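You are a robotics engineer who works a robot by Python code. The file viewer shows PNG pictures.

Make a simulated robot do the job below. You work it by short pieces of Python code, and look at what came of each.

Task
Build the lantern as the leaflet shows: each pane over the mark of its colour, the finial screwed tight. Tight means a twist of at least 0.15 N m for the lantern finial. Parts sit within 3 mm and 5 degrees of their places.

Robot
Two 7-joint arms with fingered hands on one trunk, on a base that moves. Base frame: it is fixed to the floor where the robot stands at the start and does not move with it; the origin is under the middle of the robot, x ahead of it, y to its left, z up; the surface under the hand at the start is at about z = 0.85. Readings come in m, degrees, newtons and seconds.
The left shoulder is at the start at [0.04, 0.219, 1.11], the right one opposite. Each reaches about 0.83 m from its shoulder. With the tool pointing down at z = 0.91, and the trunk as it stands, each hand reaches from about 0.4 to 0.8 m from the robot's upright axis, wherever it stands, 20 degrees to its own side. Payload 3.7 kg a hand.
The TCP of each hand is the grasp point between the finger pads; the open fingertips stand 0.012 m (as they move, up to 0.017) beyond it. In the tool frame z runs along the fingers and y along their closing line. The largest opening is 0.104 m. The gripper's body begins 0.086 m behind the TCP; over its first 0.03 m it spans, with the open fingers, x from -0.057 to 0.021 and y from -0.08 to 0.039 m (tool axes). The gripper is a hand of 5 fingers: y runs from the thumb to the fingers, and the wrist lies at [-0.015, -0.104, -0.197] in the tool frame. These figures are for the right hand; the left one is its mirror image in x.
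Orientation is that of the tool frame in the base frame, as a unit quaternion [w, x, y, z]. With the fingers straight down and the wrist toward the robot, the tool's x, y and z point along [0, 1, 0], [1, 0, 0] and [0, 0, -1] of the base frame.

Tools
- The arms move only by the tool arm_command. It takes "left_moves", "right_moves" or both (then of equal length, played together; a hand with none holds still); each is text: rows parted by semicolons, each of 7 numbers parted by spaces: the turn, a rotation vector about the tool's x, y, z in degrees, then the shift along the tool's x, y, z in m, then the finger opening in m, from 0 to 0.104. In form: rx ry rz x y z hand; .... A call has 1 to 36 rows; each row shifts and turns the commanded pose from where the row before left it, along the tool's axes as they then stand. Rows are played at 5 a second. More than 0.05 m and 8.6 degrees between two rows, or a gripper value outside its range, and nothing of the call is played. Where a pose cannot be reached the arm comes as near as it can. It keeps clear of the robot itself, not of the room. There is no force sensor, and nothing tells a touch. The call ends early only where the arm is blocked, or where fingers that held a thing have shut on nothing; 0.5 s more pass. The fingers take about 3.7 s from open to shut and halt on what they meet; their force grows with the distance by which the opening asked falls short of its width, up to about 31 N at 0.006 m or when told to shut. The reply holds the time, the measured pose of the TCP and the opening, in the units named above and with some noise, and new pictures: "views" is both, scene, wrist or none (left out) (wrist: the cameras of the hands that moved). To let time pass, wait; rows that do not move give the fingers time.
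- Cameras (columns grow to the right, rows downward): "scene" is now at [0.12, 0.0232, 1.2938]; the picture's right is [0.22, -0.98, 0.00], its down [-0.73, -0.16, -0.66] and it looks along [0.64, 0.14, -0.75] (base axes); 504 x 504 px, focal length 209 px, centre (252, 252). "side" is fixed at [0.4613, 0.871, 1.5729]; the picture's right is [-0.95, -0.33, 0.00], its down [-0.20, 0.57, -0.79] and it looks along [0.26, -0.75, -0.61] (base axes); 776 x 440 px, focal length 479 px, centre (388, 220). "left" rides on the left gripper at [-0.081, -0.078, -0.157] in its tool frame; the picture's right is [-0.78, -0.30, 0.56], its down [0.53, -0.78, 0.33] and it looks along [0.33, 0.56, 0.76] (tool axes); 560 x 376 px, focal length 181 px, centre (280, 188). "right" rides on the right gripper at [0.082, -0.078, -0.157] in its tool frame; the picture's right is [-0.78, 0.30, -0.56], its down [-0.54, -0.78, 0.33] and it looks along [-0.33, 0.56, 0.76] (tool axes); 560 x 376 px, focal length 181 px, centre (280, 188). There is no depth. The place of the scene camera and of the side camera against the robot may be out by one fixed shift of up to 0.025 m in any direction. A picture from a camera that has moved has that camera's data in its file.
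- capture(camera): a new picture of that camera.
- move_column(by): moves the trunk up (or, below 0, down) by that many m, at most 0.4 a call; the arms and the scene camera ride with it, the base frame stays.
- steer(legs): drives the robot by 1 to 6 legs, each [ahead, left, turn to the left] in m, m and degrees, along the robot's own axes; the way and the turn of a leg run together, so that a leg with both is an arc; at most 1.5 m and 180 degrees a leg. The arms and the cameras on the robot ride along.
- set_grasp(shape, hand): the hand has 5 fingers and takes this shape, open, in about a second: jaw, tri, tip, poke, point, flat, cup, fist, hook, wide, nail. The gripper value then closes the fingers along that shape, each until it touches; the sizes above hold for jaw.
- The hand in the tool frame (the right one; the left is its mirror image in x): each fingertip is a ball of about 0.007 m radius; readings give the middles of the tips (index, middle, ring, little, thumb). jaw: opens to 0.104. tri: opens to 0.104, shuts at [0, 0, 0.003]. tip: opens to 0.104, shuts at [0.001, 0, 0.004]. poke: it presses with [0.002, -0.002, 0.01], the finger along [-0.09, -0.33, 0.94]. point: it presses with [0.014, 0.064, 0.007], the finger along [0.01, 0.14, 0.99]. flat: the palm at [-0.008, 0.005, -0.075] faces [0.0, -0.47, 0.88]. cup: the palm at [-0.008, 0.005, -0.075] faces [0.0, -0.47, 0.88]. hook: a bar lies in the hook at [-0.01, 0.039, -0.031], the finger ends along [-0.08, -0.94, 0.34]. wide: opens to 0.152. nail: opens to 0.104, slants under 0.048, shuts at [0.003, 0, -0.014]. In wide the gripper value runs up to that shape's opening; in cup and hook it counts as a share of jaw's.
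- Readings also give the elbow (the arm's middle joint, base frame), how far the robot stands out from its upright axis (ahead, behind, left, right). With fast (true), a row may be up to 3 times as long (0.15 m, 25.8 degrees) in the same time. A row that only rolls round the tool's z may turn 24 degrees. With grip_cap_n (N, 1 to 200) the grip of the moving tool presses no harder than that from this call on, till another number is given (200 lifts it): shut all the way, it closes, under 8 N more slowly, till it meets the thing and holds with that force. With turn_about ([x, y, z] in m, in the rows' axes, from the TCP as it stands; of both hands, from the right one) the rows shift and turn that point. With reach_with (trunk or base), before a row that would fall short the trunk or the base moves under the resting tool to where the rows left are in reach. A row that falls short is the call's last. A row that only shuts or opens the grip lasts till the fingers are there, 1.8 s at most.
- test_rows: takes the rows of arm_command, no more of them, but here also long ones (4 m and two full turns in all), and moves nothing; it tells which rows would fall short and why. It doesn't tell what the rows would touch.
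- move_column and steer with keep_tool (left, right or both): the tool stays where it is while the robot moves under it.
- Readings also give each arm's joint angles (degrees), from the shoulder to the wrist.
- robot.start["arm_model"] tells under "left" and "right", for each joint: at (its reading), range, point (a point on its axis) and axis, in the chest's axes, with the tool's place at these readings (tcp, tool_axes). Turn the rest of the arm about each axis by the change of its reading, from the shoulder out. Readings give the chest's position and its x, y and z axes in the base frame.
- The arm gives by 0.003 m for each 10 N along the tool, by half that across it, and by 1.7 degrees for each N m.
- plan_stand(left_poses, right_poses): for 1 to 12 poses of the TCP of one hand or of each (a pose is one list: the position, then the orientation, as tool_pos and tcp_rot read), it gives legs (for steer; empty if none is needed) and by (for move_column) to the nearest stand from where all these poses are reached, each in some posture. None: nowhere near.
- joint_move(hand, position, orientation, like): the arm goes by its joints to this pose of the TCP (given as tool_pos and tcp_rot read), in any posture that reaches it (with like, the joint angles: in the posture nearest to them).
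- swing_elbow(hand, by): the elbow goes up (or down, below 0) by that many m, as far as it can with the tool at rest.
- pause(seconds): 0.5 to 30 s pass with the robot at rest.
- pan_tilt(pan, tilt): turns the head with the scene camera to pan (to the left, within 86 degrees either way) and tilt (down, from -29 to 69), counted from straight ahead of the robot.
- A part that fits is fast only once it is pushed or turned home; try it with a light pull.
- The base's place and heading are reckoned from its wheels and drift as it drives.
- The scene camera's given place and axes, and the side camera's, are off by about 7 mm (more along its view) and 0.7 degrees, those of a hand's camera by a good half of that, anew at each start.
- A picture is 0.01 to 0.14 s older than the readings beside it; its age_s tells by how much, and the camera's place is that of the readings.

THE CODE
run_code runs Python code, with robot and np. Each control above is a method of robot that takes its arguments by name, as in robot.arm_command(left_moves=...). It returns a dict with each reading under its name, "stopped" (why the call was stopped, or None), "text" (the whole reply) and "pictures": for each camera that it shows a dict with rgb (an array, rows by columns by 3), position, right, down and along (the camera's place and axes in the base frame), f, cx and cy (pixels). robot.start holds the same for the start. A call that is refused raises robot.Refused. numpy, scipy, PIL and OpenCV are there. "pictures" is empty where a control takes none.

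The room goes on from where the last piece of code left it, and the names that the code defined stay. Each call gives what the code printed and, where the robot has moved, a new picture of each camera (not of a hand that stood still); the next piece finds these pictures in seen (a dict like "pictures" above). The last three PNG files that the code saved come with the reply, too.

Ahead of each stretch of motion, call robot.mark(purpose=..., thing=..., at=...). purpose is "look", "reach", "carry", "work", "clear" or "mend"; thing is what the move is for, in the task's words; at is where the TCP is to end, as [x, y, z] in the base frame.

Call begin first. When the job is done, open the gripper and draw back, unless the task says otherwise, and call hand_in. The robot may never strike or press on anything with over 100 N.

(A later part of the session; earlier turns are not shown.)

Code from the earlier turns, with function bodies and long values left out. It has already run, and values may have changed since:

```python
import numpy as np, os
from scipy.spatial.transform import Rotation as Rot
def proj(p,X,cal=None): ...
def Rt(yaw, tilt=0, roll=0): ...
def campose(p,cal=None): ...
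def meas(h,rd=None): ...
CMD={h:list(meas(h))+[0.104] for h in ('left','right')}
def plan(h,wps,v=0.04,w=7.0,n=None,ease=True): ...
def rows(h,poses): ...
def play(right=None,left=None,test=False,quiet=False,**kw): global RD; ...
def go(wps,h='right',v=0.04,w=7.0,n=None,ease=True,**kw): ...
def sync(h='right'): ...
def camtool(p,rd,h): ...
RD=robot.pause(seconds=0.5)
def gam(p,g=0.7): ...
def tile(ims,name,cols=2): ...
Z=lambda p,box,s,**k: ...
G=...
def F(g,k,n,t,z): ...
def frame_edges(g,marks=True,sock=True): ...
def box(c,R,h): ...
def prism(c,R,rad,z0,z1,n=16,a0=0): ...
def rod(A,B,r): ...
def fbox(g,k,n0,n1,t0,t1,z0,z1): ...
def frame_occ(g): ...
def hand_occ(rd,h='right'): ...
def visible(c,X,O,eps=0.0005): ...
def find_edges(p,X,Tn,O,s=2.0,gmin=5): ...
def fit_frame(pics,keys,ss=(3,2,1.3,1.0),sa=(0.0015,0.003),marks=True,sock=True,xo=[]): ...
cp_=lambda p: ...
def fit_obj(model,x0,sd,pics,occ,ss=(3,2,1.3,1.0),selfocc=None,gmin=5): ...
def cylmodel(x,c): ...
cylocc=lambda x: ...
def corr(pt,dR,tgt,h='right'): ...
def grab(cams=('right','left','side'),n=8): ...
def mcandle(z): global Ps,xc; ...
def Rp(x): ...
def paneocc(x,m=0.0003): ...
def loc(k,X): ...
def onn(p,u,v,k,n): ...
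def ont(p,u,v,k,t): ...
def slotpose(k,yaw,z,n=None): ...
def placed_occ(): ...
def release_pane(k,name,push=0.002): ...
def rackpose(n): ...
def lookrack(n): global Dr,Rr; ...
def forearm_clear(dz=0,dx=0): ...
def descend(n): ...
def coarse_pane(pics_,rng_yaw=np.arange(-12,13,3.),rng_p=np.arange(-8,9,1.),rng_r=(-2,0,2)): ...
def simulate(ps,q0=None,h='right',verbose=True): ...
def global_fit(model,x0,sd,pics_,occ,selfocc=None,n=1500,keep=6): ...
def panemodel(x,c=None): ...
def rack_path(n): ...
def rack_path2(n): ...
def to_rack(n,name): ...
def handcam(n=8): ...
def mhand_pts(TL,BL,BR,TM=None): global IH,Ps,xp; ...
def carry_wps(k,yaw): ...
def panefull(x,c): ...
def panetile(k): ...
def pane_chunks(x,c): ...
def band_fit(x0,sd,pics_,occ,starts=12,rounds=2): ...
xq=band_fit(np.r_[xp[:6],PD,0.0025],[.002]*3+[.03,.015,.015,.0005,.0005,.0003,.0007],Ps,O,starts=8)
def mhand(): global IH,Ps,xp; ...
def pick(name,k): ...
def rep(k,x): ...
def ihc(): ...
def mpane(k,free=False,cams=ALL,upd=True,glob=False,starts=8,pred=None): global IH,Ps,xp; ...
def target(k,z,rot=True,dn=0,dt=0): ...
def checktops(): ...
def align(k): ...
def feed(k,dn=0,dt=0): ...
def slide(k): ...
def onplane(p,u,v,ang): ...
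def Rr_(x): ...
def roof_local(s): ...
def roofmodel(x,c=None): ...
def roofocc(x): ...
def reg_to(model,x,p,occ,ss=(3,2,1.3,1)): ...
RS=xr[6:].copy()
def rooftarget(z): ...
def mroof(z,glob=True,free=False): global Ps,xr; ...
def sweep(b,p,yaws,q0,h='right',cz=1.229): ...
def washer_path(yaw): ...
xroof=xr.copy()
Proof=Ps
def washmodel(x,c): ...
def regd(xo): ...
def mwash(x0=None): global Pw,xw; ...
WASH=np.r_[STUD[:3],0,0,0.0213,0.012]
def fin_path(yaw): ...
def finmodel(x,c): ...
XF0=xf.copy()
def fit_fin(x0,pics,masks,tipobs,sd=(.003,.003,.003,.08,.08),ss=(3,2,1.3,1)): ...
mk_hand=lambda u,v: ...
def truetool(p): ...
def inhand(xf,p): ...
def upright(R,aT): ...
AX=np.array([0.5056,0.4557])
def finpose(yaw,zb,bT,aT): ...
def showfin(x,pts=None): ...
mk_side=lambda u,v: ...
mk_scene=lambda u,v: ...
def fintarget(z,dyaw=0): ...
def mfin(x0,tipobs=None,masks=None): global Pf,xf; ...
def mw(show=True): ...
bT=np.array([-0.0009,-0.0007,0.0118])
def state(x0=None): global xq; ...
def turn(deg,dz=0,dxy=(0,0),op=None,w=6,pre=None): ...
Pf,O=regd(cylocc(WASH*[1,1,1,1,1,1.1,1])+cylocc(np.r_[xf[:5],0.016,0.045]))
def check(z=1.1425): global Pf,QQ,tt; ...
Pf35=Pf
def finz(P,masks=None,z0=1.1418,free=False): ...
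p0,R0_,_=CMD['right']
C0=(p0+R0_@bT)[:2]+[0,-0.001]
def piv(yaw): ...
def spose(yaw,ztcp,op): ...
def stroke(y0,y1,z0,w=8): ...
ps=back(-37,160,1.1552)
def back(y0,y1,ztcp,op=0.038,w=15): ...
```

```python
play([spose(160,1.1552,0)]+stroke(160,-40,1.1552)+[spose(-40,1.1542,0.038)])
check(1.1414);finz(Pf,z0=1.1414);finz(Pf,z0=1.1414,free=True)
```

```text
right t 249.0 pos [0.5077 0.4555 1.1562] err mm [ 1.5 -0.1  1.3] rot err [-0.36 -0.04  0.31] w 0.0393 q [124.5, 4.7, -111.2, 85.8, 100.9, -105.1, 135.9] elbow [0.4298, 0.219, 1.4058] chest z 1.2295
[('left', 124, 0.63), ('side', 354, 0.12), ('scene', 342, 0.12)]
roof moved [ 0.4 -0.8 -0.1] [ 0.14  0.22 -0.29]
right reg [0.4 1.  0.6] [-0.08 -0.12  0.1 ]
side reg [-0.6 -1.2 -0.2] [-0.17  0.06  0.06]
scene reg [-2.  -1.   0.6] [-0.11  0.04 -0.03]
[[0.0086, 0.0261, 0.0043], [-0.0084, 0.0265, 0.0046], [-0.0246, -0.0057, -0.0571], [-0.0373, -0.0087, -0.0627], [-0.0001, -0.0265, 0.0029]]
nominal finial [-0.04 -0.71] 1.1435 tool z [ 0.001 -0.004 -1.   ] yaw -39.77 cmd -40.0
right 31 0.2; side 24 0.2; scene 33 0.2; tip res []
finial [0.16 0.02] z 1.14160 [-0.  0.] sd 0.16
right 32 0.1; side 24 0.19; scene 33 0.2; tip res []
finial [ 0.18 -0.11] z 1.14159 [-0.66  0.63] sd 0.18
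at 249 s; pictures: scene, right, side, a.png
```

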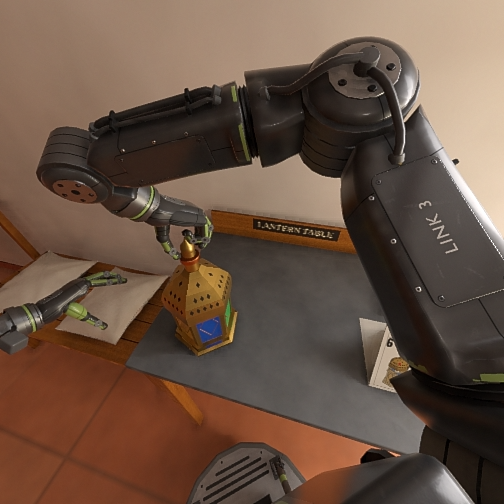

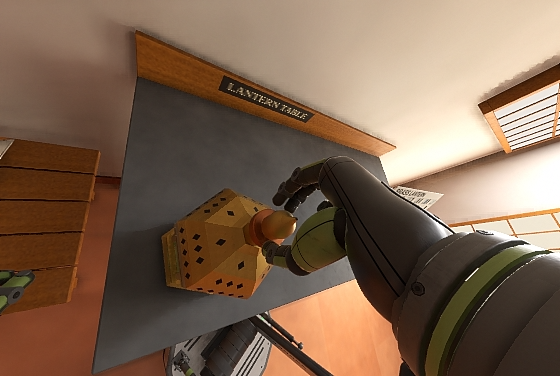

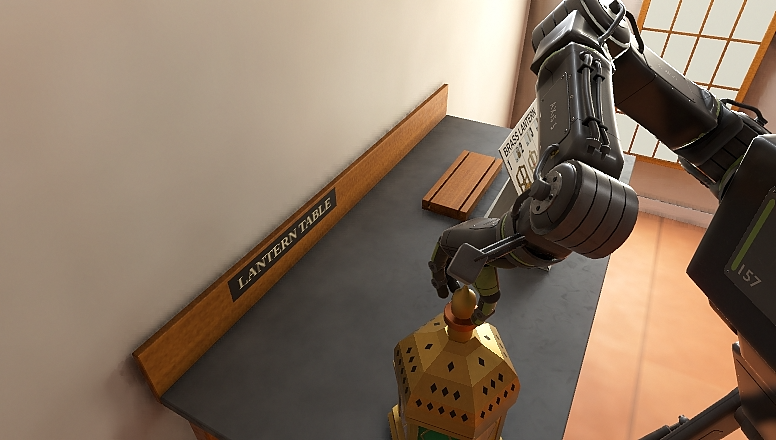

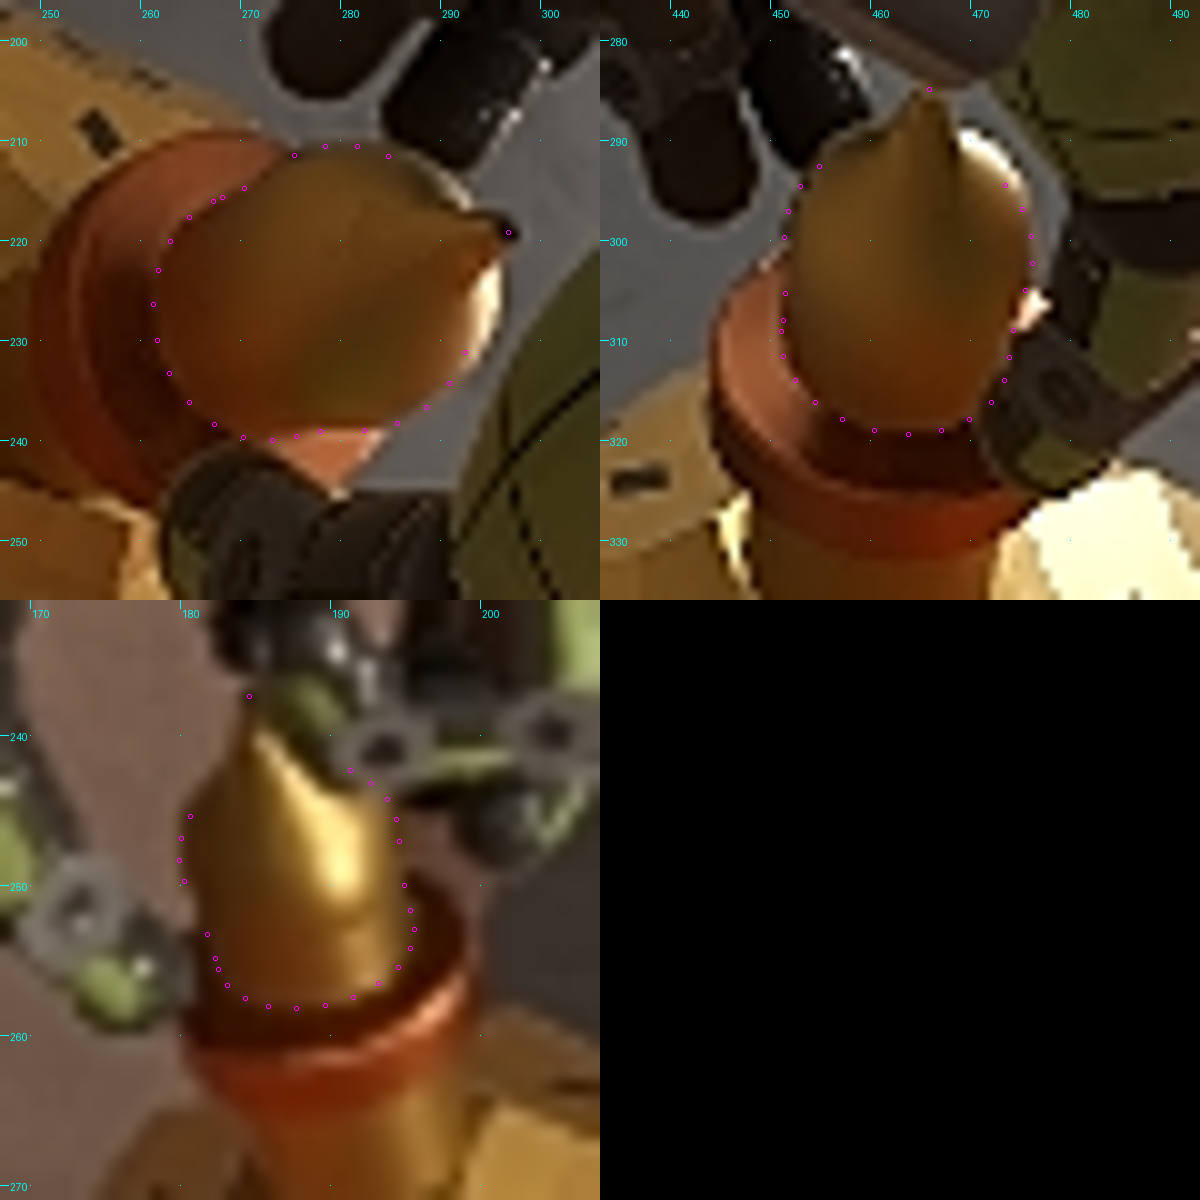

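```python
def piv(yaw): return C0+[np.interp(yaw,[-37,35,110,155],[.0004,.0004,0.0001,-.0004]),np.interp(yaw,[-37,35,155],[.0003,0.0004,.0002])]
zt=1.1544
play(back(-40,160,zt))
play([spose(160,zt,0)]+stroke(160,-40,zt)+[spose(-40,zt-0.001,0.038)])
check(1.141);finz(Pf,z0=1.141);finz(Pf,z0=1.141,free=True);xf=np.r_[AX,1.141,0,0,XF0[5:]];mw(False)
```

```text
right t 252.6 pos [0.5046 0.4541 1.1548] err mm [ 1.3 -1.3 -0.3] rot err [0.12 0.23 0.21] w 0.0393 q [98.3, 18.8, -79.8, 63.8, 129.2, -100.6, -79.3] elbow [0.5017, 0.1677, 1.2792] chest z 1.2299
right t 260.5 pos [0.5063 0.4557 1.1546] err mm [ 0.1 -0.7  0.5] rot err [-0.2   0.16  0.31] w 0.0385 q [125.6, 4.2, -112.5, 85.6, 102.3, -103.7, 135.4] elbow [0.4288, 0.2181, 1.4075] chest z 1.2298
[('left', 130, 0.62), ('side', 351, 0.12), ('scene', 343, 0.12)]
roof moved [ 0.4 -0.9 -0.1] [ 0.1   0.21 -0.27]
right reg [ 0.1  0.  -0.6] [-0.08 -0.11 -0.01]
side reg [-0.7 -1.1 -0.2] [-0.16  0.06  0.05]
scene reg [-1.9 -0.9  0.4] [-0.09  0.03 -0.04]
[[0.0086, 0.0261, 0.0043], [-0.0084, 0.0265, 0.0046], [-0.0252, -0.0063, -0.0558], [-0.0376, -0.0084, -0.0632], [-0.0001, -0.0265, 0.0029]]
nominal finial [-0.81  0.31] 1.143 tool z [-0.004 -0.001 -1.   ] yaw -39.69 cmd -40.0
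right 32 0.1; side 25 0.1; scene 33 0.1; tip res []
finial [0.1  0.05] z 1.14084 [-0.  0.] sd 0.15
right 32 0.15; side 25 0.1; scene 33 0.18; tip res []
finial [0.16 0.1 ] z 1.14087 [0.05 0.01] sd 0.18
[('right', 44, 0.15), ('side', 47, 0.2), ('scene', 49, 0.24)]
washer [0.47 1.74] 1.1284 [ 2.9 -0.5]
at 260 s; pictures: scene, side, a.png
```

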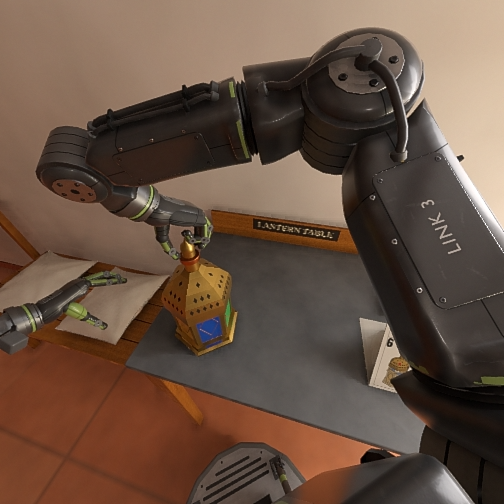

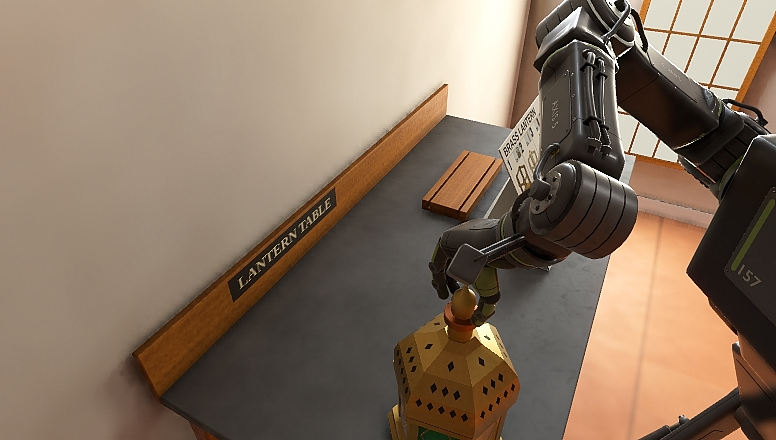

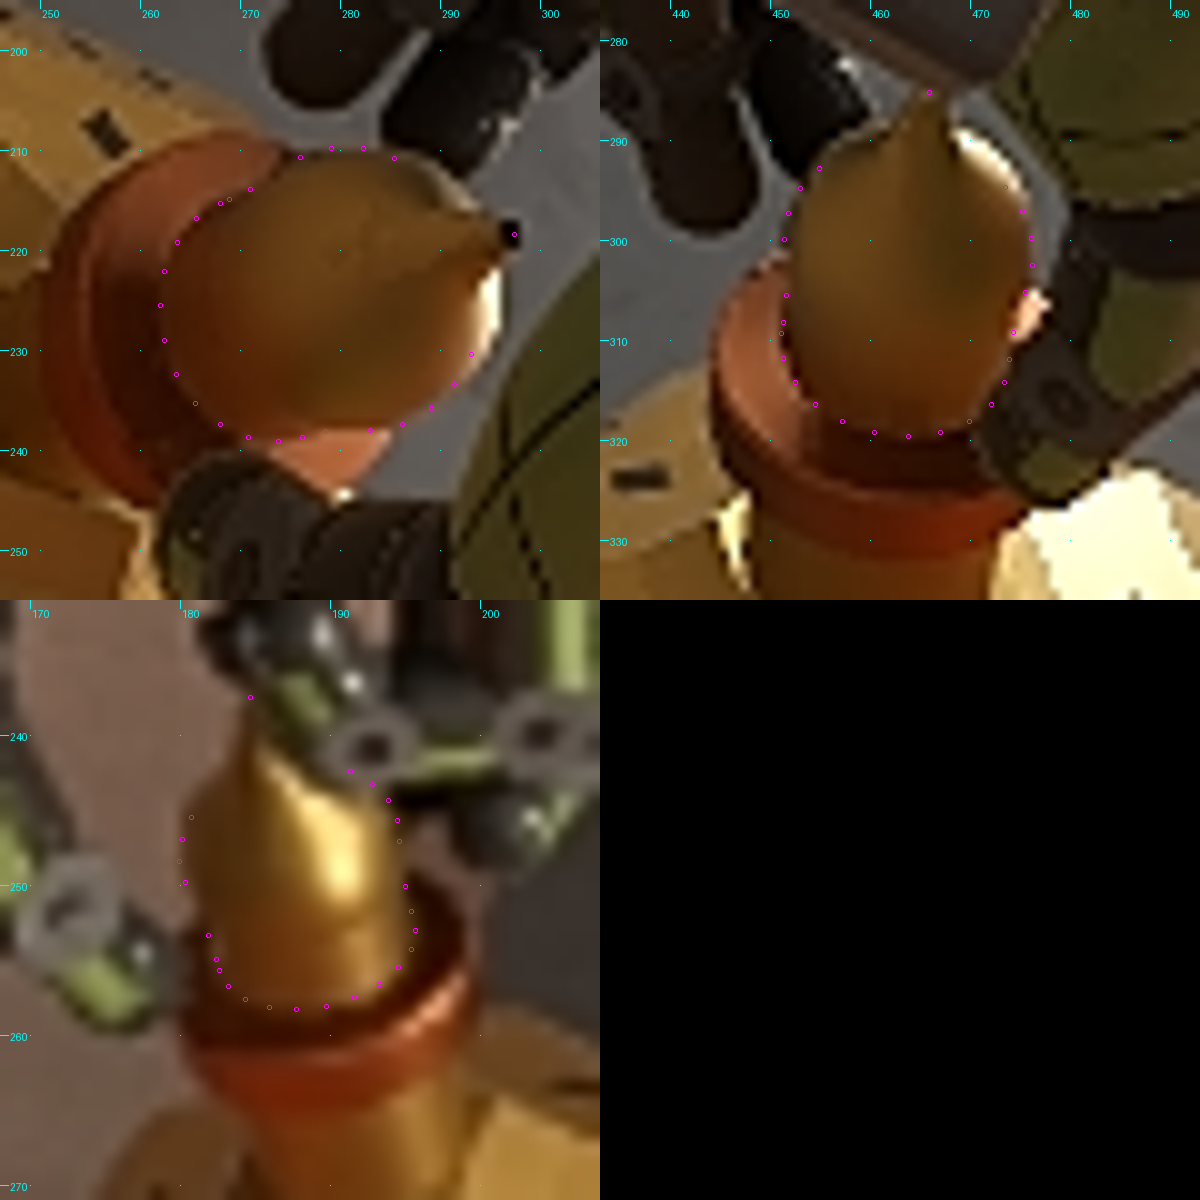

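```python
print(RS,G)
an=G['a']+np.radians(150);nrm=np.array([np.cos(an),np.sin(an),0]);zL=-nrm;xL=np.array([0,0,-1.]);yL=np.cross(zL,xL);RL=np.stack([xL,yL,zL],1);print(RL)
CL=np.array([0.5058,0.4552,1.009])
print(CMD['left'],meas('left'))
CMD['left'][0],CMD['left'][1]=meas('left')
wpL=[(CL+nrm*0.16+[0.01,0.03,0],RL,0.14,0.04),(CL+nrm*0.105,RL,0.14,0,0.02)]
ps=plan('left',[(*w[:2],0.104,*w[3:]) for w in wpL],v=0.035,w=7.5)
play(left=ps+[(CL+nrm*0.058,RL,0.104)],test=True)
q=simulate(ps+[(CL+nrm*0.058,RL,0.104)],h='left',verbose=True)
for p,R,_ in ps:
    W_=np.array([[-.006,.09,0],[.043,.09,-.02],[0,-.09,0],[-0.081,-0.078,-0.157]])@R.T+p;print(np.hypot(*(W_[:,:2]-CL[:2]).T).round(3),W_[:,2].round(3))
```

```text
[0.0759 0.0699 0.0519 0.026  0.0169 0.0261 0.0451 0.0702 0.0882 0.1005 0.016  0.1251 0.0145 0.0144 0.0048 0.0061 0.006 ] {'x': np.float64(0.5063573131293926), 'y': np.float64(0.4555135399571634), 'a': np.float64(-0.023352420218860827), 'ro': np.float64(0.07613333575310506), 'ri': np.float64(0.06924426814320574), 'zr': np.float64(1.0019104004136232), 'zb': np.float64(0.9921268140337982), 'zf': np.float64(0.8779011770371438), 'rb': np.float64(0.07722423781661675), 'mr': np.float64(0.05095123491872306), 'ml': np.float64(0.02167944934526543), 'mw': np.float64(0.0067030707518228195), 'po': np.float64(0.06923170877409704), 'pt': np.float64(0.028009075724589896), 'so': 0.0225, 'si': 0.021, 'zs': np.float64(0.8881227708465651)}
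[[ 0.      0.5201  0.8541]
 [ 0.      0.8541 -0.5201]
 [-1.      0.     -0.    ]]
[array([0.4744, 0.6764, 0.983 ]), array([[ 0.3032,  0.8744,  0.3789],
       [ 0.8937, -0.1229, -0.4315],
       [-0.3308,  0.4695, -0.8187]]), 0.104] (array([0.4737, 0.6786, 0.9837]), array([[ 0.3002,  0.8741,  0.3819],
       [ 0.8957, -0.1207, -0.4279],
       [-0.328 ,  0.4705, -0.8192]]))
18 every row is in reach
left fingertips at the last pose, as now bent (base frame): [[0.491, 0.532, 1.014], [0.492, 0.533, 0.997], [0.489, 0.535, 0.98], [0.471, 0.543, 0.965], [0.429, 0.433, 1.008]]
[0.47 0.68 0.98] [ 34.  49. -35.  95.  99. -38. -22.] [0.01 0.77 1.06] 0.928 0.821 0.0002
[0.46 0.67 0.99] [ 30.  50. -34.  97. 100. -35. -19.] [0.   0.77 1.05] 0.934 0.817 0.0
[0.46 0.66 0.99] [ 26.  51. -33. 101. 100. -29. -14.] [-0.01  0.76  1.05] 0.941 0.812 0.0
[0.45 0.65 0.99] [ 22.  52. -32. 104. 101. -23.  -8.] [-0.03  0.76  1.05] 0.948 0.806 0.0
[0.44 0.64 0.99] [ 18.  54. -32. 108. 100. -17.  -2.] [-0.04  0.76  1.05] 0.954 0.798 0.0001
[0.43 0.63 0.99] [ 15.  55. -34. 111.  96.  -9.   7.] [-0.06  0.76  1.05] 0.962 0.789 0.0001
[0.42 0.62 1.  ] [ 23.  62. -50. 114. 104.   7.   8.] [-0.06  0.78  1.09] 0.977 0.779 0.0001
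[0.42 0.61 1.  ] [ 22.  63. -54. 117. 111.  15.   7.] [-0.06  0.78  1.09] 0.98 0.768 0.0001
[0.41 0.6  1.  ] [ 19.  63. -55. 120. 114.  21.   6.] [-0.07  0.78  1.08] 0.98 0.755 0.0
[0.4  0.59 1.  ] [ 16.  62. -55. 123. 116.  28.   7.] [-0.07  0.77  1.08] 0.979 0.742 0.0
[0.39 0.58 1.01] [ 13.  60. -55. 126. 118.  33.   8.] [-0.07  0.76  1.06] 0.975 0.726 0.0
[0.39 0.57 1.01] [ 11.  57. -56. 127. 119.  39.   8.] [-0.07  0.75  1.05] 0.967 0.709 0.0
[0.39 0.56 1.01] [  9.  54. -57. 129. 120.  43.   7.] [-0.07  0.74  1.03] 0.958 0.692 0.0
[0.4  0.54 1.01] [ 10.  50. -58. 129. 121.  44.   2.] [-0.06  0.73  1.02] 0.946 0.674 0.0
[0.4  0.53 1.01] [ 12.  46. -60. 128. 123.  46.  -1.] [-0.05  0.72  1.01] 0.932 0.655 0.0
[0.41 0.52 1.01] [ 12.  44. -61. 128. 124.  47.  -4.] [-0.04  0.71  1.  ] 0.92 0.641 0.0
[0.42 0.51 1.01] [ 13.  42. -61. 127. 124.  47.  -5.] [-0.03  0.71  0.99] 0.915 0.635 0.0001
[0.46 0.49 1.01] [ 18.  34. -63. 121. 128.  48. -10.] [0.01 0.69 0.97] 0.874 0.594 0.0001
min elbow/forearm distance [0.8741 0.5938] end q [ 18.  34. -63. 121. 128.  48. -10.] elbow [0.009 0.686 0.972]
[0.211 0.264 0.254 0.293] [1.03  1.028 0.941 1.102]
[0.211 0.263 0.245 0.295] [1.033 1.027 0.942 1.102]
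[0.21  0.261 0.232 0.296] [1.035 1.024 0.944 1.102]
[0.209 0.259 0.221 0.298] [1.037 1.02  0.947 1.101]
[0.208 0.256 0.21  0.301] [1.038 1.016 0.951 1.1  ]
[0.208 0.253 0.201 0.303] [1.038 1.011 0.956 1.099]
[0.208 0.249 0.194 0.306] [1.037 1.005 0.962 1.098]
[0.208 0.246 0.187 0.309] [1.035 0.999 0.968 1.097]
[0.208 0.241 0.183 0.313] [1.032 0.992 0.976 1.095]
[0.207 0.236 0.179 0.316] [1.028 0.985 0.984 1.093]
[0.206 0.231 0.175 0.318] [1.023 0.977 0.993 1.092]
[0.204 0.223 0.17  0.318] [1.017 0.969 1.002 1.09 ]
[0.196 0.212 0.165 0.315] [1.014 0.965 1.008 1.089]
[0.177 0.193 0.158 0.304] [1.015 0.966 1.009 1.09 ]
[0.159 0.175 0.148 0.289] [1.015 0.966 1.009 1.09 ]
[0.145 0.161 0.141 0.278] [1.015 0.966 1.009 1.09 ]
[0.138 0.154 0.138 0.273] [1.015 0.966 1.009 1.09 ]
at 260 s; pictures: scene, side
```

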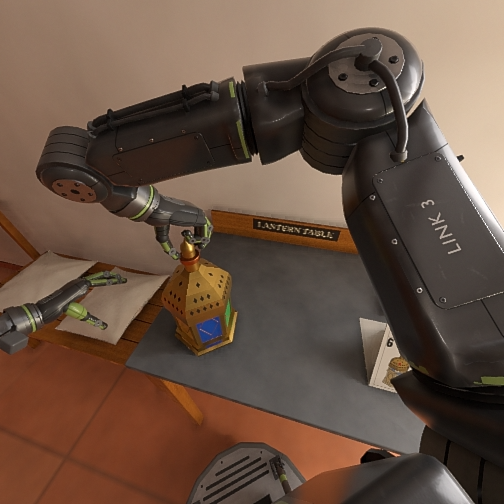

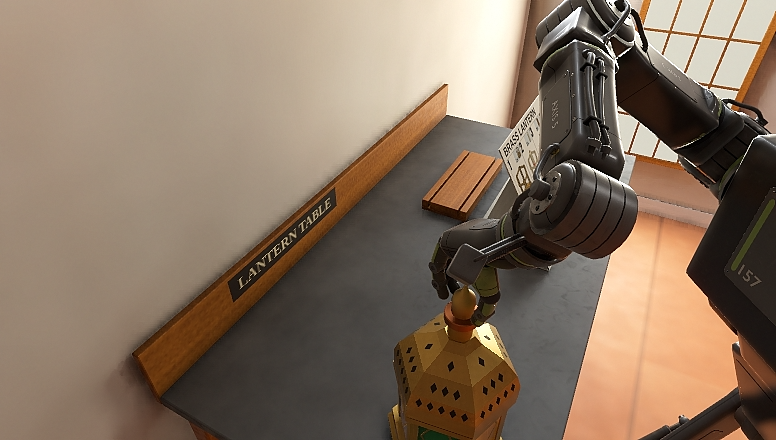

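```python
CL=np.array([0.5058,0.4552,1.013])
robot.mark(purpose='reach',thing='lantern',at=[float(v) for v in CL+nrm*0.062])
RD=robot.set_grasp(shape='wide',hand='left');print(RD['left_width'],RD['left_fingertips']);CMD['left'][2]=0.135
wpL=[(CL+nrm*0.16+[0.01,0.03,0],RL,0.135,0.04),(CL+nrm*0.09,RL,0.135,0,0.02)]
pl=plan('left',wpL,v=0.035,w=7.5)
zt=1.1538
pr=back(-40,160,zt,w=182/(len(pl)-3)+1e-6);print(len(pl),len(pr))
play(right=pr,left=pl,test=True)
play(right=pr,left=pl)
print(RD['left_fingertips'])
check(1.1408)
```

```text
0.151 [[-0.0062, 0.0823, -0.014], [0.0108, 0.0825, -0.0119], [0.0275, 0.0787, -0.0129], [0.0458, 0.0739, -0.0333], [-0.0009, -0.0829, -0.0142]]
17 17
17 every row is in reach
left fingertips at the last pose, as now bent (base frame): [[0.462, 0.579, 1.018], [0.463, 0.578, 1.001], [0.461, 0.575, 0.984], [0.441, 0.582, 0.967], [0.376, 0.438, 1.013]]
right fingertips at the last pose, as now bent (base frame): [[0.477, 0.455, 1.151], [0.483, 0.472, 1.151], [0.519, 0.476, 1.21], [0.524, 0.486, 1.217], [0.529, 0.445, 1.152]]
right t 266.0 pos [0.504  0.4564 1.1546] err mm [0.7 1.  0.1] rot err [-0.09 -0.07 -0.04] w 0.0385 q [99.2, 18.4, -81.7, 63.1, 130.2, -99.9, -80.1] elbow [0.4991, 0.1692, 1.2817] chest z 1.2295
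left t 266.0 pos [0.4312 0.5012 1.012 ] err mm [ 2.3 -0.8 -1. ] rot err [0.01 0.33 0.08] w 0.1326 q [-19.3, -5.0, -14.5, 126.1, 23.1, -21.5, 58.9] elbow [-0.0658, 0.4307, 0.9251] chest z 1.2295
[[-0.006, 0.0742, -0.0074], [0.0118, 0.0753, -0.006], [0.0281, 0.075, -0.0092], [0.0426, 0.0699, -0.0283], [-0.0004, -0.0737, -0.007]]
[('left', 280, 0.29), ('side', 362, 0.2), ('scene', 352, 0.2)]
roof moved [ 0.2 -1.6 -0.7] [-0.09 -0.12 -0.15]
right reg [-1.1  0.3 -1. ] [-0.07 -0.05  0.01]
side reg [-0.6 -1.2 -0.2] [-0.17  0.06  0.05]
scene reg [-1.9 -1.   0.7] [-0.11  0.03 -0.03]
[[0.0086, 0.0261, 0.0043], [-0.0084, 0.0265, 0.0046], [-0.0251, -0.0074, -0.0542], [-0.0359, -0.0086, -0.0619], [-0.0001, -0.0265, 0.0029]]
nominal finial [ 0.32 -0.18] 1.1427 tool z [ 0.002 -0.003 -1.   ] yaw 159.93 cmd 160.0
at 266 s; pictures: scene, right, left, side, a.png
```

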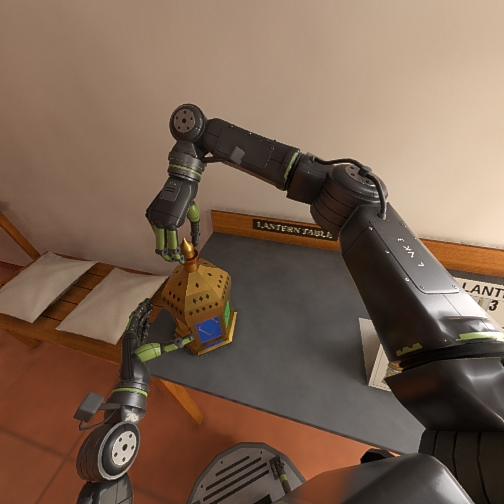

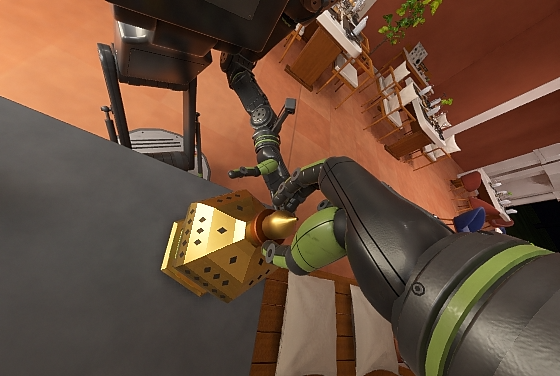

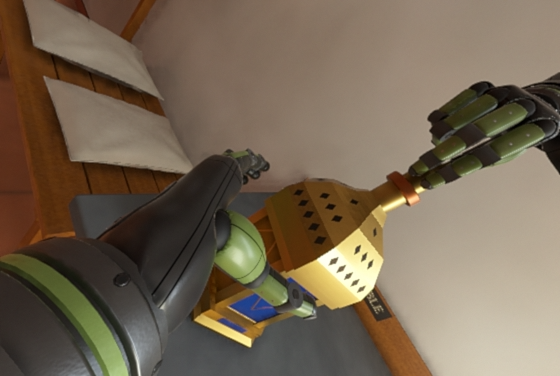

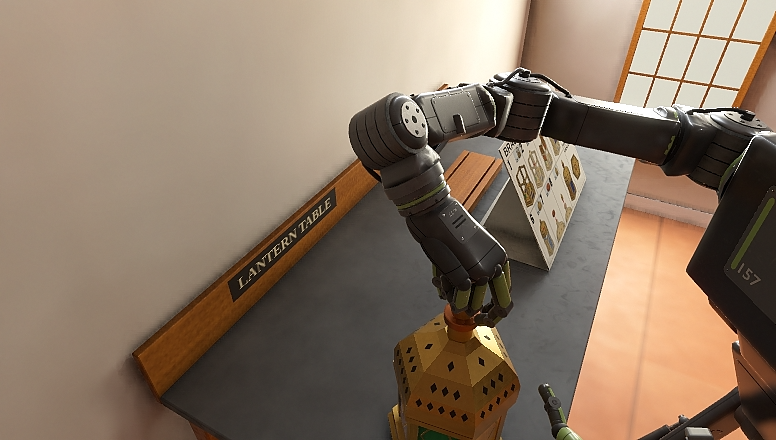

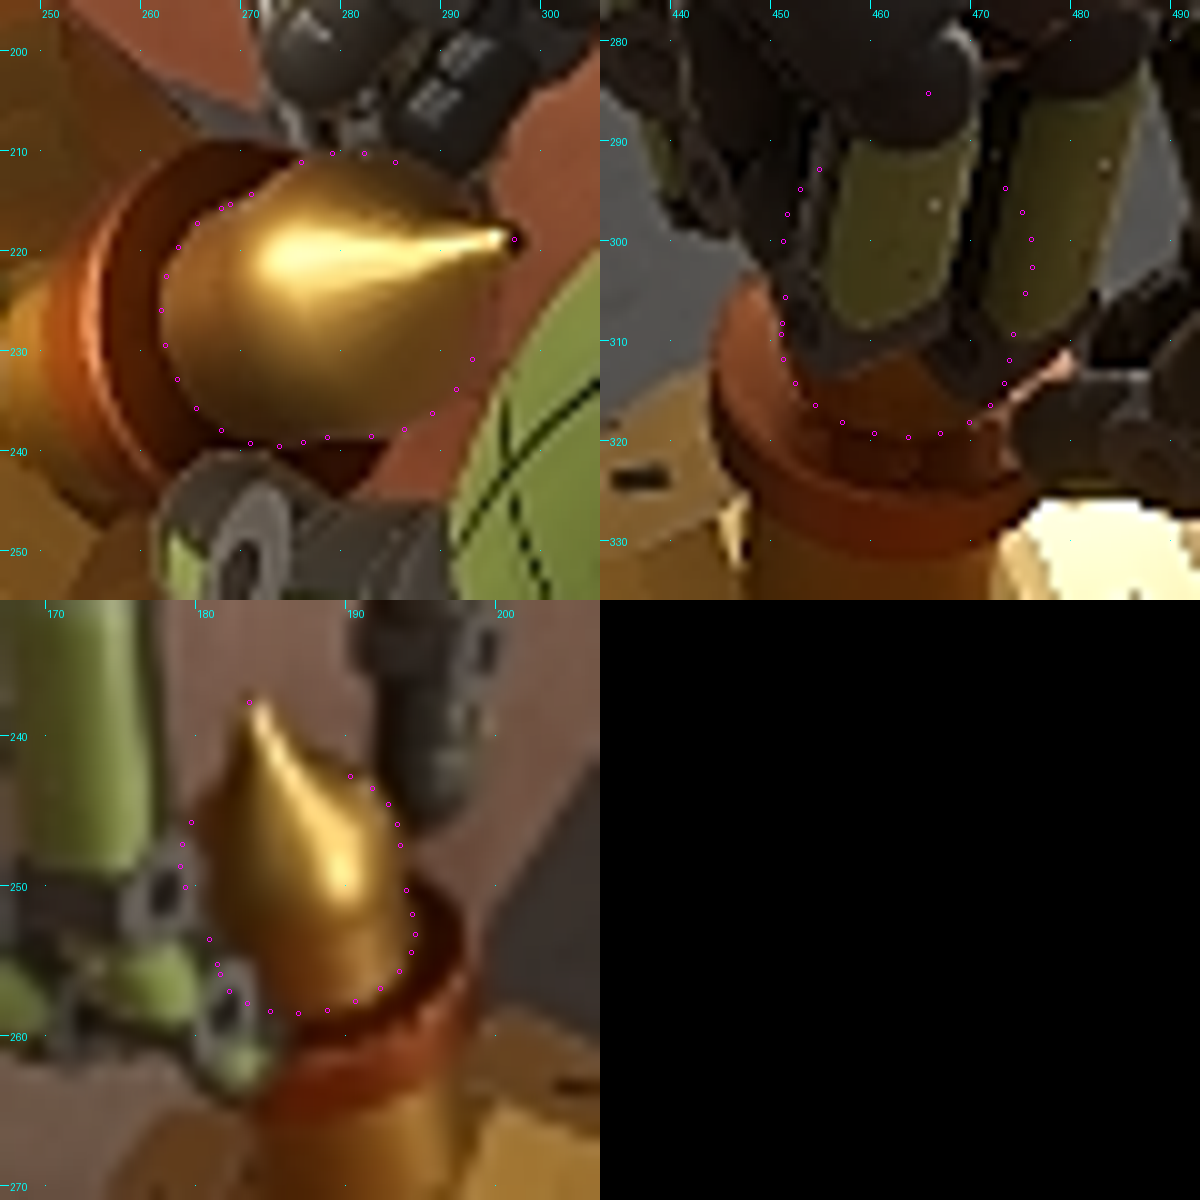

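```python
def leftreg():
    p=grab(('left',))[0];O=hand_occ(RD)
    t,Q=meas('left');W=lambda v:Q@np.array(v)+t;ft=RD['left_fingertips']
    O+=[rod(W(ft[4]),W([0,-0.04,-0.07]),.016),rod(W([0,-.045,-.05]),W([0,-.025,-.09]),.024)]
    q=dict(p);q['adj']=p['adj'].copy();reg_to(roofmodel,xroof,p,O+roofocc(xroof)+cylocc(WASH))
    c0,R0=campose(q);c1,R1=campose(p);D=R1@R0.T
    return p,c1+D@(t-c0),D@Q
pL,tL,QL=leftreg();print(tL,(tL-[xroof[0],xroof[1],0])@RL,np.degrees(Rot.from_matrix(QL@RL.T).as_rotvec()))
tgt=np.array([xroof[0],xroof[1],1.013])+nrm*0.060
d=tgt-tL;print(d)
p0,R0_,_=CMD['left']
go([(p0+d,R0_,0.122)],h='left',v=0.01)
print(RD['left_fingertips'])
pL,tL,QL=leftreg();print(tL,(tL-[xroof[0],xroof[1],0])@RL)
for f in RD['left_fingertips']:
    X=QL@np.array(f)+tL-[xroof[0],xroof[1],0];print('gap',round(max(X@[np.cos(a),np.sin(a),0] for a in G['a']+np.radians(30+60*np.arange(6)))-0.083,4),'z',X[2].round(4))
tile([Z(pL,(200,100,400,340),3,grid=0),Z(pL,(390,150,470,230),8,grid=10)],'a.png')
```

```text
[0.4307 0.5021 1.0124] [-1.0124  0.0009 -0.0879] [0.1345 0.3159 0.2918]
[ 0.0233 -0.0153  0.0006]
left t 267.3 pos [0.4539 0.4862 1.0128] err mm [ 1.6 -0.5 -0.8] rot err [-0.13  0.12 -0.02] w 0.1213 q [-15.7, -6.0, -18.2, 122.7, 12.6, -20.7, 67.8] elbow [-0.044, 0.4336, 0.9226] chest z 1.2297
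[[-0.0061, 0.0672, -0.0011], [0.0112, 0.0688, -0.0005], [0.0272, 0.0693, -0.0042], [0.0426, 0.066, -0.025], [-0.0002, -0.0677, -0.0035]]
[0.4533 0.487  1.0127] [-1.0127 -0.0002 -0.0607]
gap 0.0059 z 1.0186
gap 0.007 z 1.0013
gap 0.0093 z 0.9853
gap 0.0167 z 0.97
gap 0.0079 z 1.0131
at 267 s; pictures: scene, left, side, a.png
```

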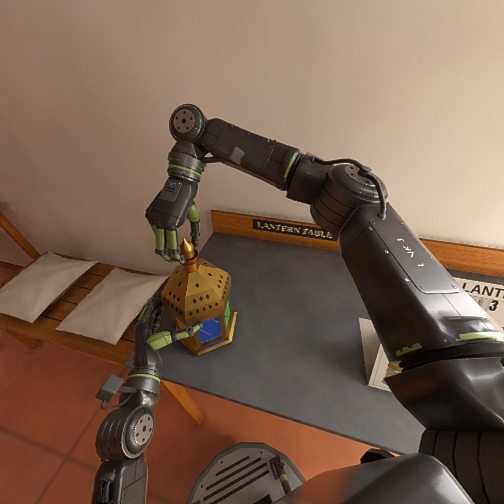

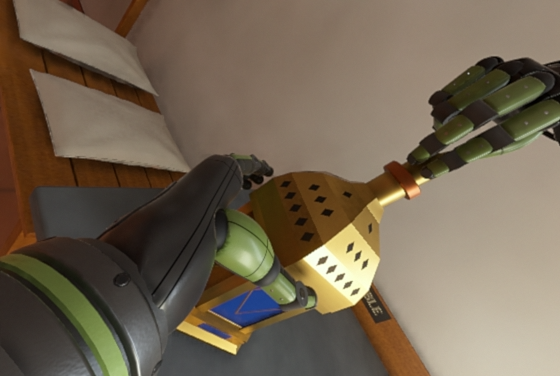

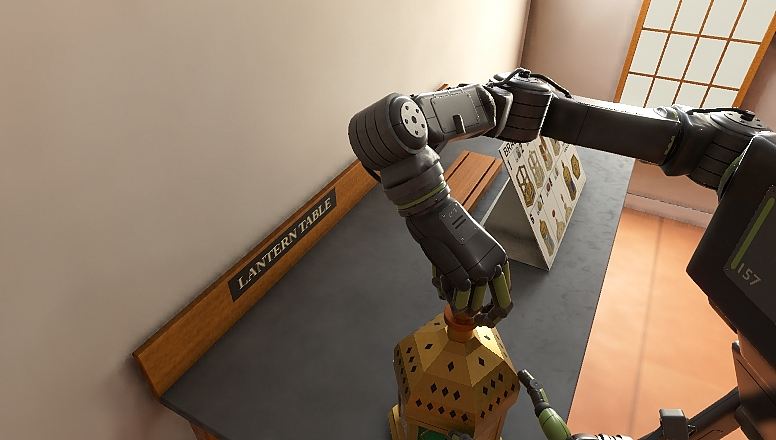

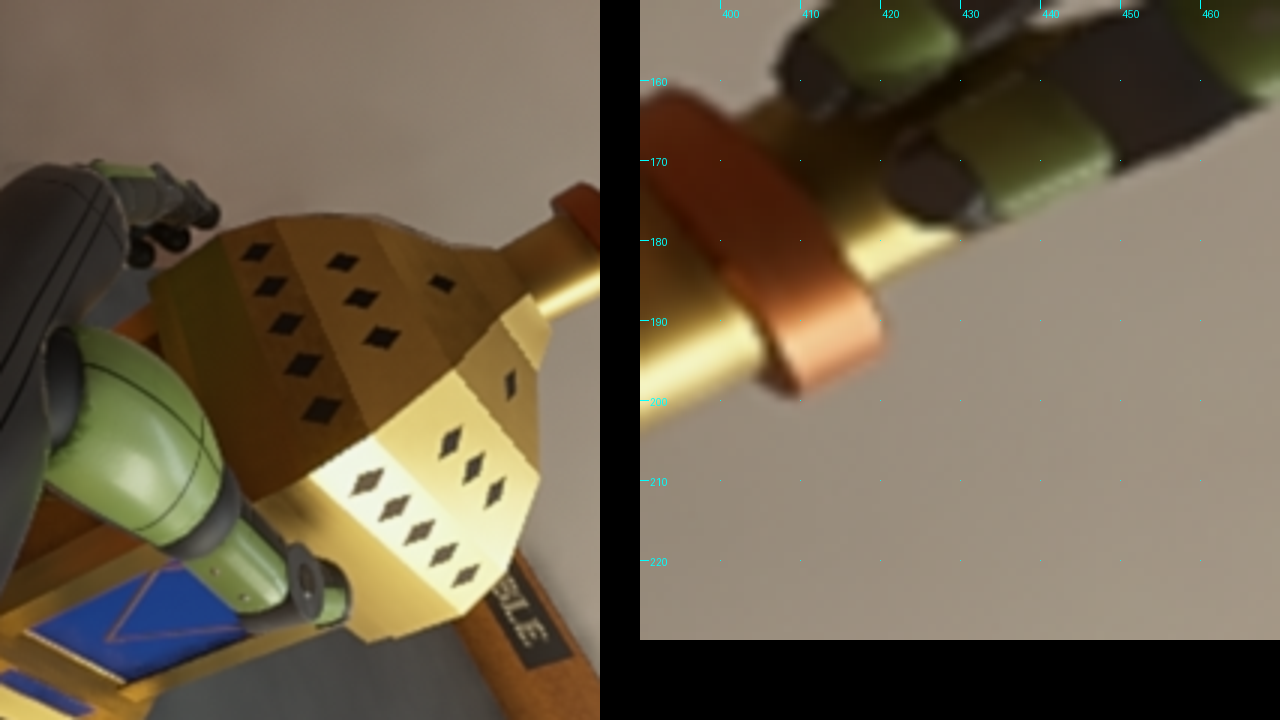

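```python
def state(x0=None):
    global xq
    P=grab(('side','scene'))
    for p,q in zip(P,Proof[2:]): p['adj']=q['adj'].copy()
    xq,sd=fit_obj(roofmodel,xroof if x0 is None else x0,[.003,.003,.003,.05,.05,.05],P,hand_occ(RD)+cylocc(WASH*[1,1,1,1,1,1.1,1]),ss=(3,2,1.3,1),selfocc=roofocc)
    print('roof moved',((xq[:3]-xroof[:3])*1e3).round(1),np.degrees(xq[3:]-xroof[3:]).round(2));return P
state()
p0,R0_,_=CMD['left']
play(left=[(p0,R0_,0.097)],grip_cap_n=14)
print(RD['left_fingertips'])
def leftgaps():
    global pL
    pL,tL,QL=leftreg();print(tL,(tL-[xroof[0],xroof[1],0])@RL,np.degrees(Rot.from_matrix(QL@RL.T).as_rotvec()).round(2))
    print([round(max((QL@np.array(f)+tL-[xroof[0],xroof[1],0])@[np.cos(a),np.sin(a),0] for a in G['a']+np.radians(30+60*np.arange(6)))-0.083,4) for f in RD['left_fingertips']])
leftgaps()
check(1.1408)
tile([Z(pL,(170,130,400,360),4,grid=0)],'b.png')
```

```text
[('side', 357, 0.1), ('scene', 348, 0.12)]
roof moved [ 0.3 -1.2 -0.1] [ 0.08  0.   -0.17]
left t 268.4 pos [0.4536 0.4881 1.0131] err mm [ 1.3  1.4 -0.5] rot err [-0.11  0.2   0.16] w 0.1059 q [-15.8, -5.9, -18.1, 122.8, 12.7, -20.7, 67.8] elbow [-0.0451, 0.4327, 0.9235] chest z 1.2303
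[[-0.0061, 0.0598, 0.0032], [0.0108, 0.0614, 0.0024], [0.0261, 0.0543, 0.0002], [0.0436, 0.0536, -0.0176], [0.0005, -0.0602, 0.0003]]
[0.4534 0.4876 1.0119] [-1.0119  0.0003 -0.061 ] [-0.1   0.24  0.26]
[np.float64(-0.0019), np.float64(-0.0002), np.float64(-0.0053), np.float64(0.0029), np.float64(-0.0009)]
[('side', 357, 0.1), ('scene', 344, 0.11)]
roof moved [ 0.2 -1.  -0.1] [ 0.03  0.17 -0.14]
right reg [-0.1 -0.2  0.5] [-0.1   0.01  0.07]
side reg [-0.5 -0.8 -0.2] [-0.15  0.04  0.03]
scene reg [-2.3 -1.1  0.4] [-0.1   0.07 -0.07]
[[0.0086, 0.0261, 0.0043], [-0.0084, 0.0265, 0.0046], [-0.0251, -0.0074, -0.0542], [-0.0359, -0.0086, -0.0619], [-0.0001, -0.0265, 0.0029]]
nominal finial [0.15 0.82] 1.1427 tool z [ 0.002 -0.002 -1.   ] yaw 159.94 cmd 160.0
at 268 s; pictures: scene, left, side, a.png, b.png
```

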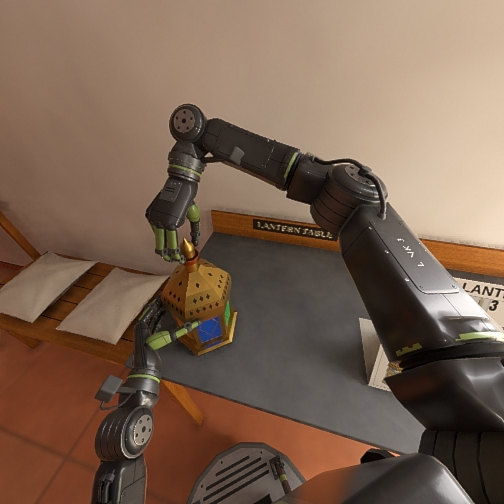

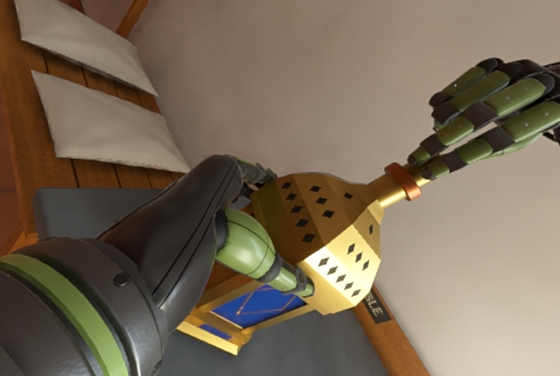

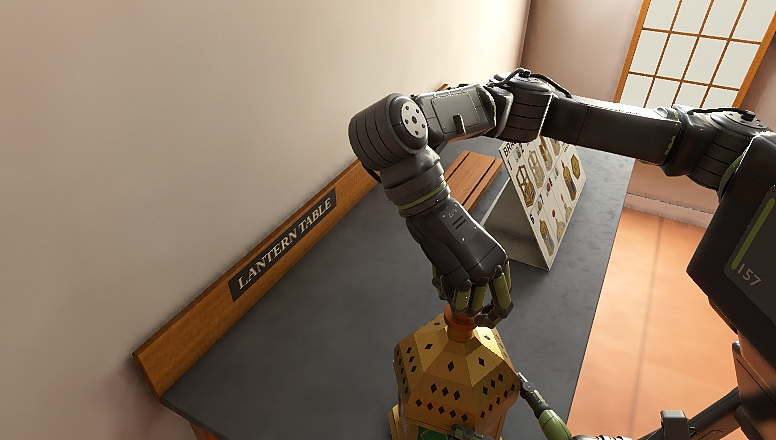

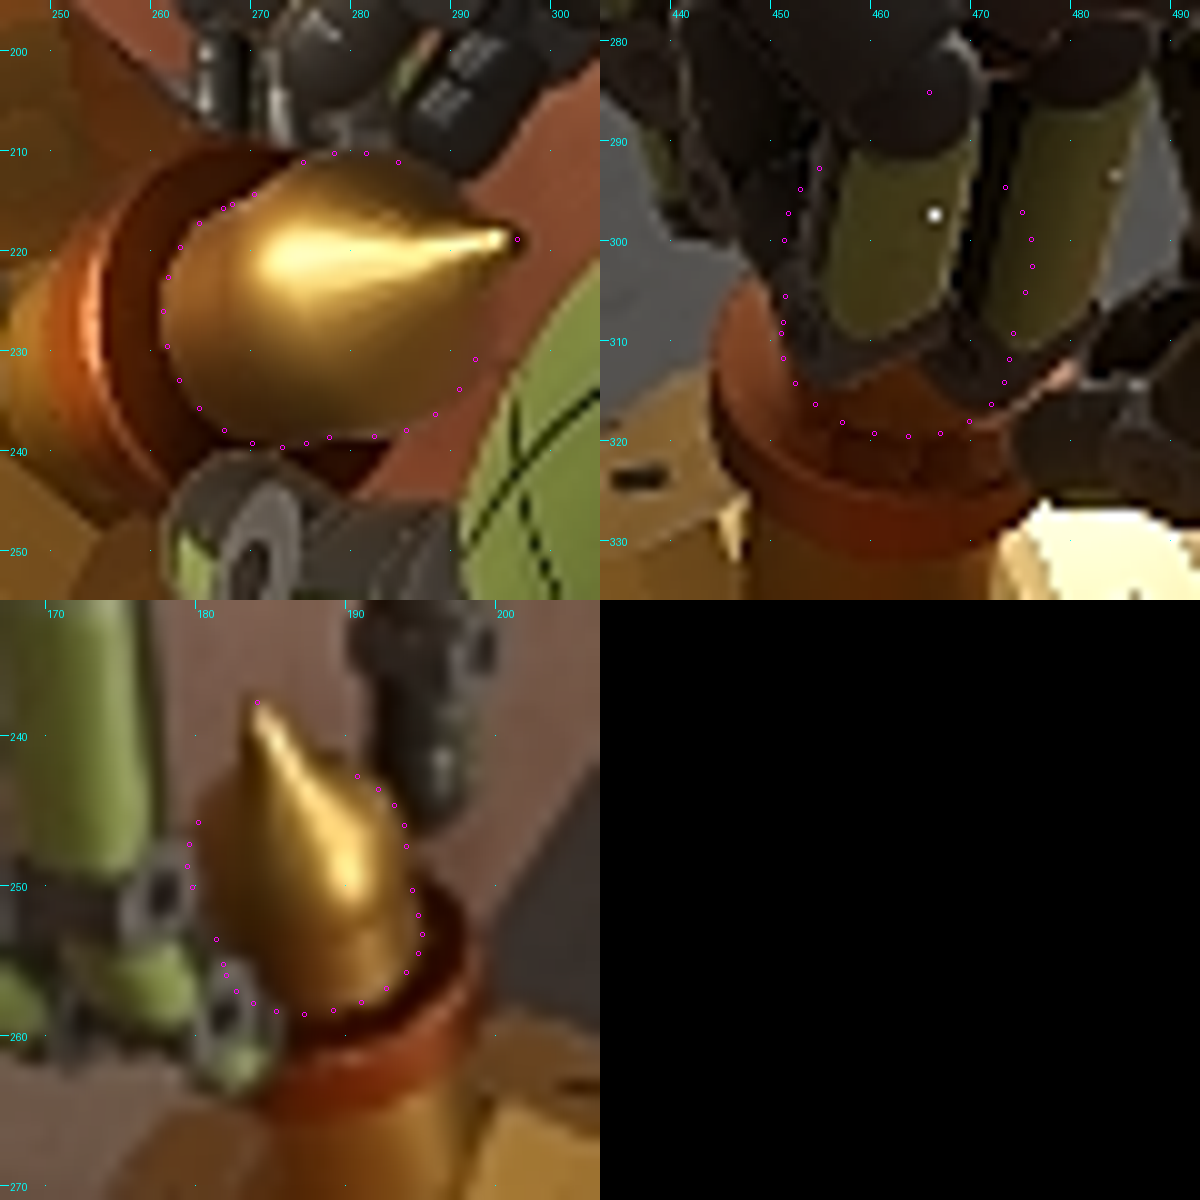

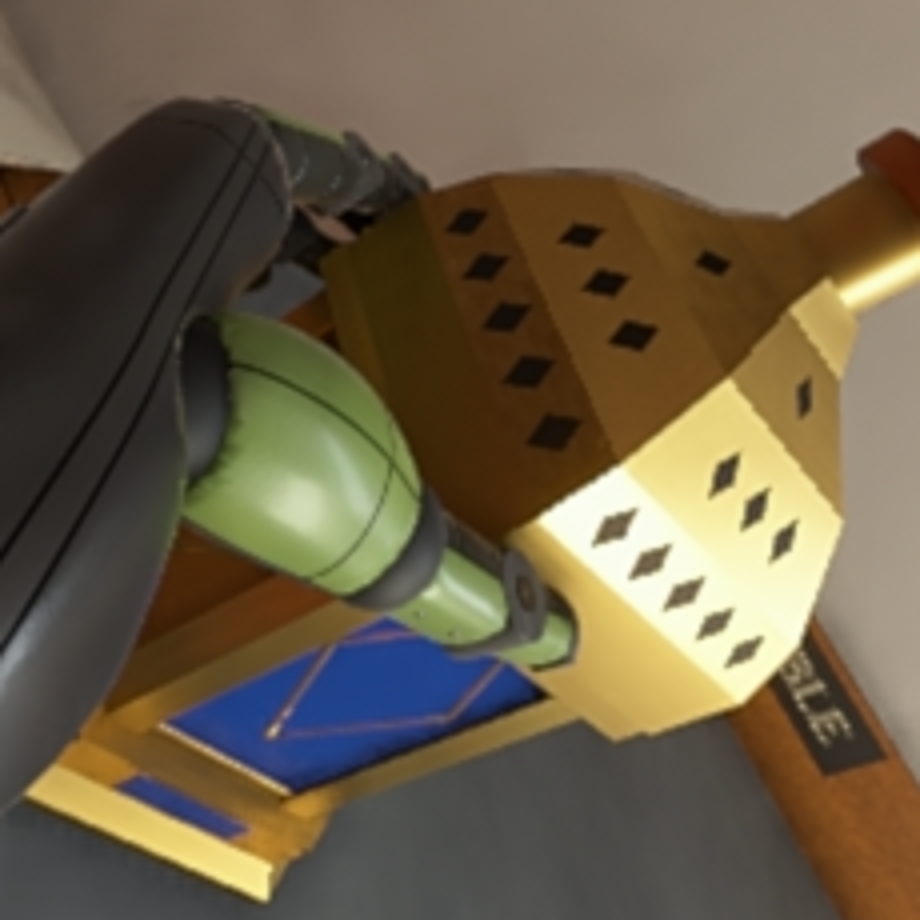

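```python
robot.mark(purpose='work',thing='finial',at=[0.5055,0.4557,1.153])
play([spose(160,zt,0)]+stroke(160,30,zt),grip_cap_n=14)
check(1.1404);finz(Pf,[mk_hand,lambda u,v:(u>460),lambda u,v:(u<183)&(v>251)],z0=1.1404);leftgaps();H4a=Pf[0]
```

```text
right t 273.5 pos [0.5062 0.4565 1.1549] err mm [ 1.  -0.9  1.2] rot err [ 0.14 -0.21 -0.26] w 0.0191 q [126.5, 26.2, -108.9, 109.8, 82.7, -70.0, 82.1] elbow [0.4602, 0.1017, 1.3981] chest z 1.2296
[('side', 364, 0.1), ('scene', 357, 0.11)]
roof moved [ 0.7 -1.2  0.1] [ 0.06 -0.03 -0.2 ]
right reg [-0.6  0.7  0.2] [-0.05 -0.22  0.03]
side reg [-0.5 -0.9 -0.3] [-0.17  0.06 -0.  ]
scene reg [-1.8 -0.9  0.2] [-0.14  0.02 -0.01]
[[0.0091, 0.014, 0.0032], [-0.0094, 0.0155, 0.0035], [-0.0244, -0.0043, -0.0653], [-0.0373, -0.0061, -0.0703], [0.0005, -0.0202, 0.0023]]
nominal finial [-0.67 -0.3 ] 1.1419 tool z [ 0.     0.004 -1.   ] yaw 29.77 cmd 30.0
right 31 0.19; side 25 0.11; scene 8 0.25; tip res []
finial [-0.14  0.03] z 1.14023 [ 0. -0.] sd 0.2
[0.4518 0.4896 1.0109] [-1.0109  0.0011 -0.0633] [0.02 0.34 0.2 ]
[np.float64(-0.0), np.float64(0.0018), np.float64(-0.0033), np.float64(0.0034), np.float64(-0.0004)]
at 273 s; pictures: scene, right, left, side, a.png
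```

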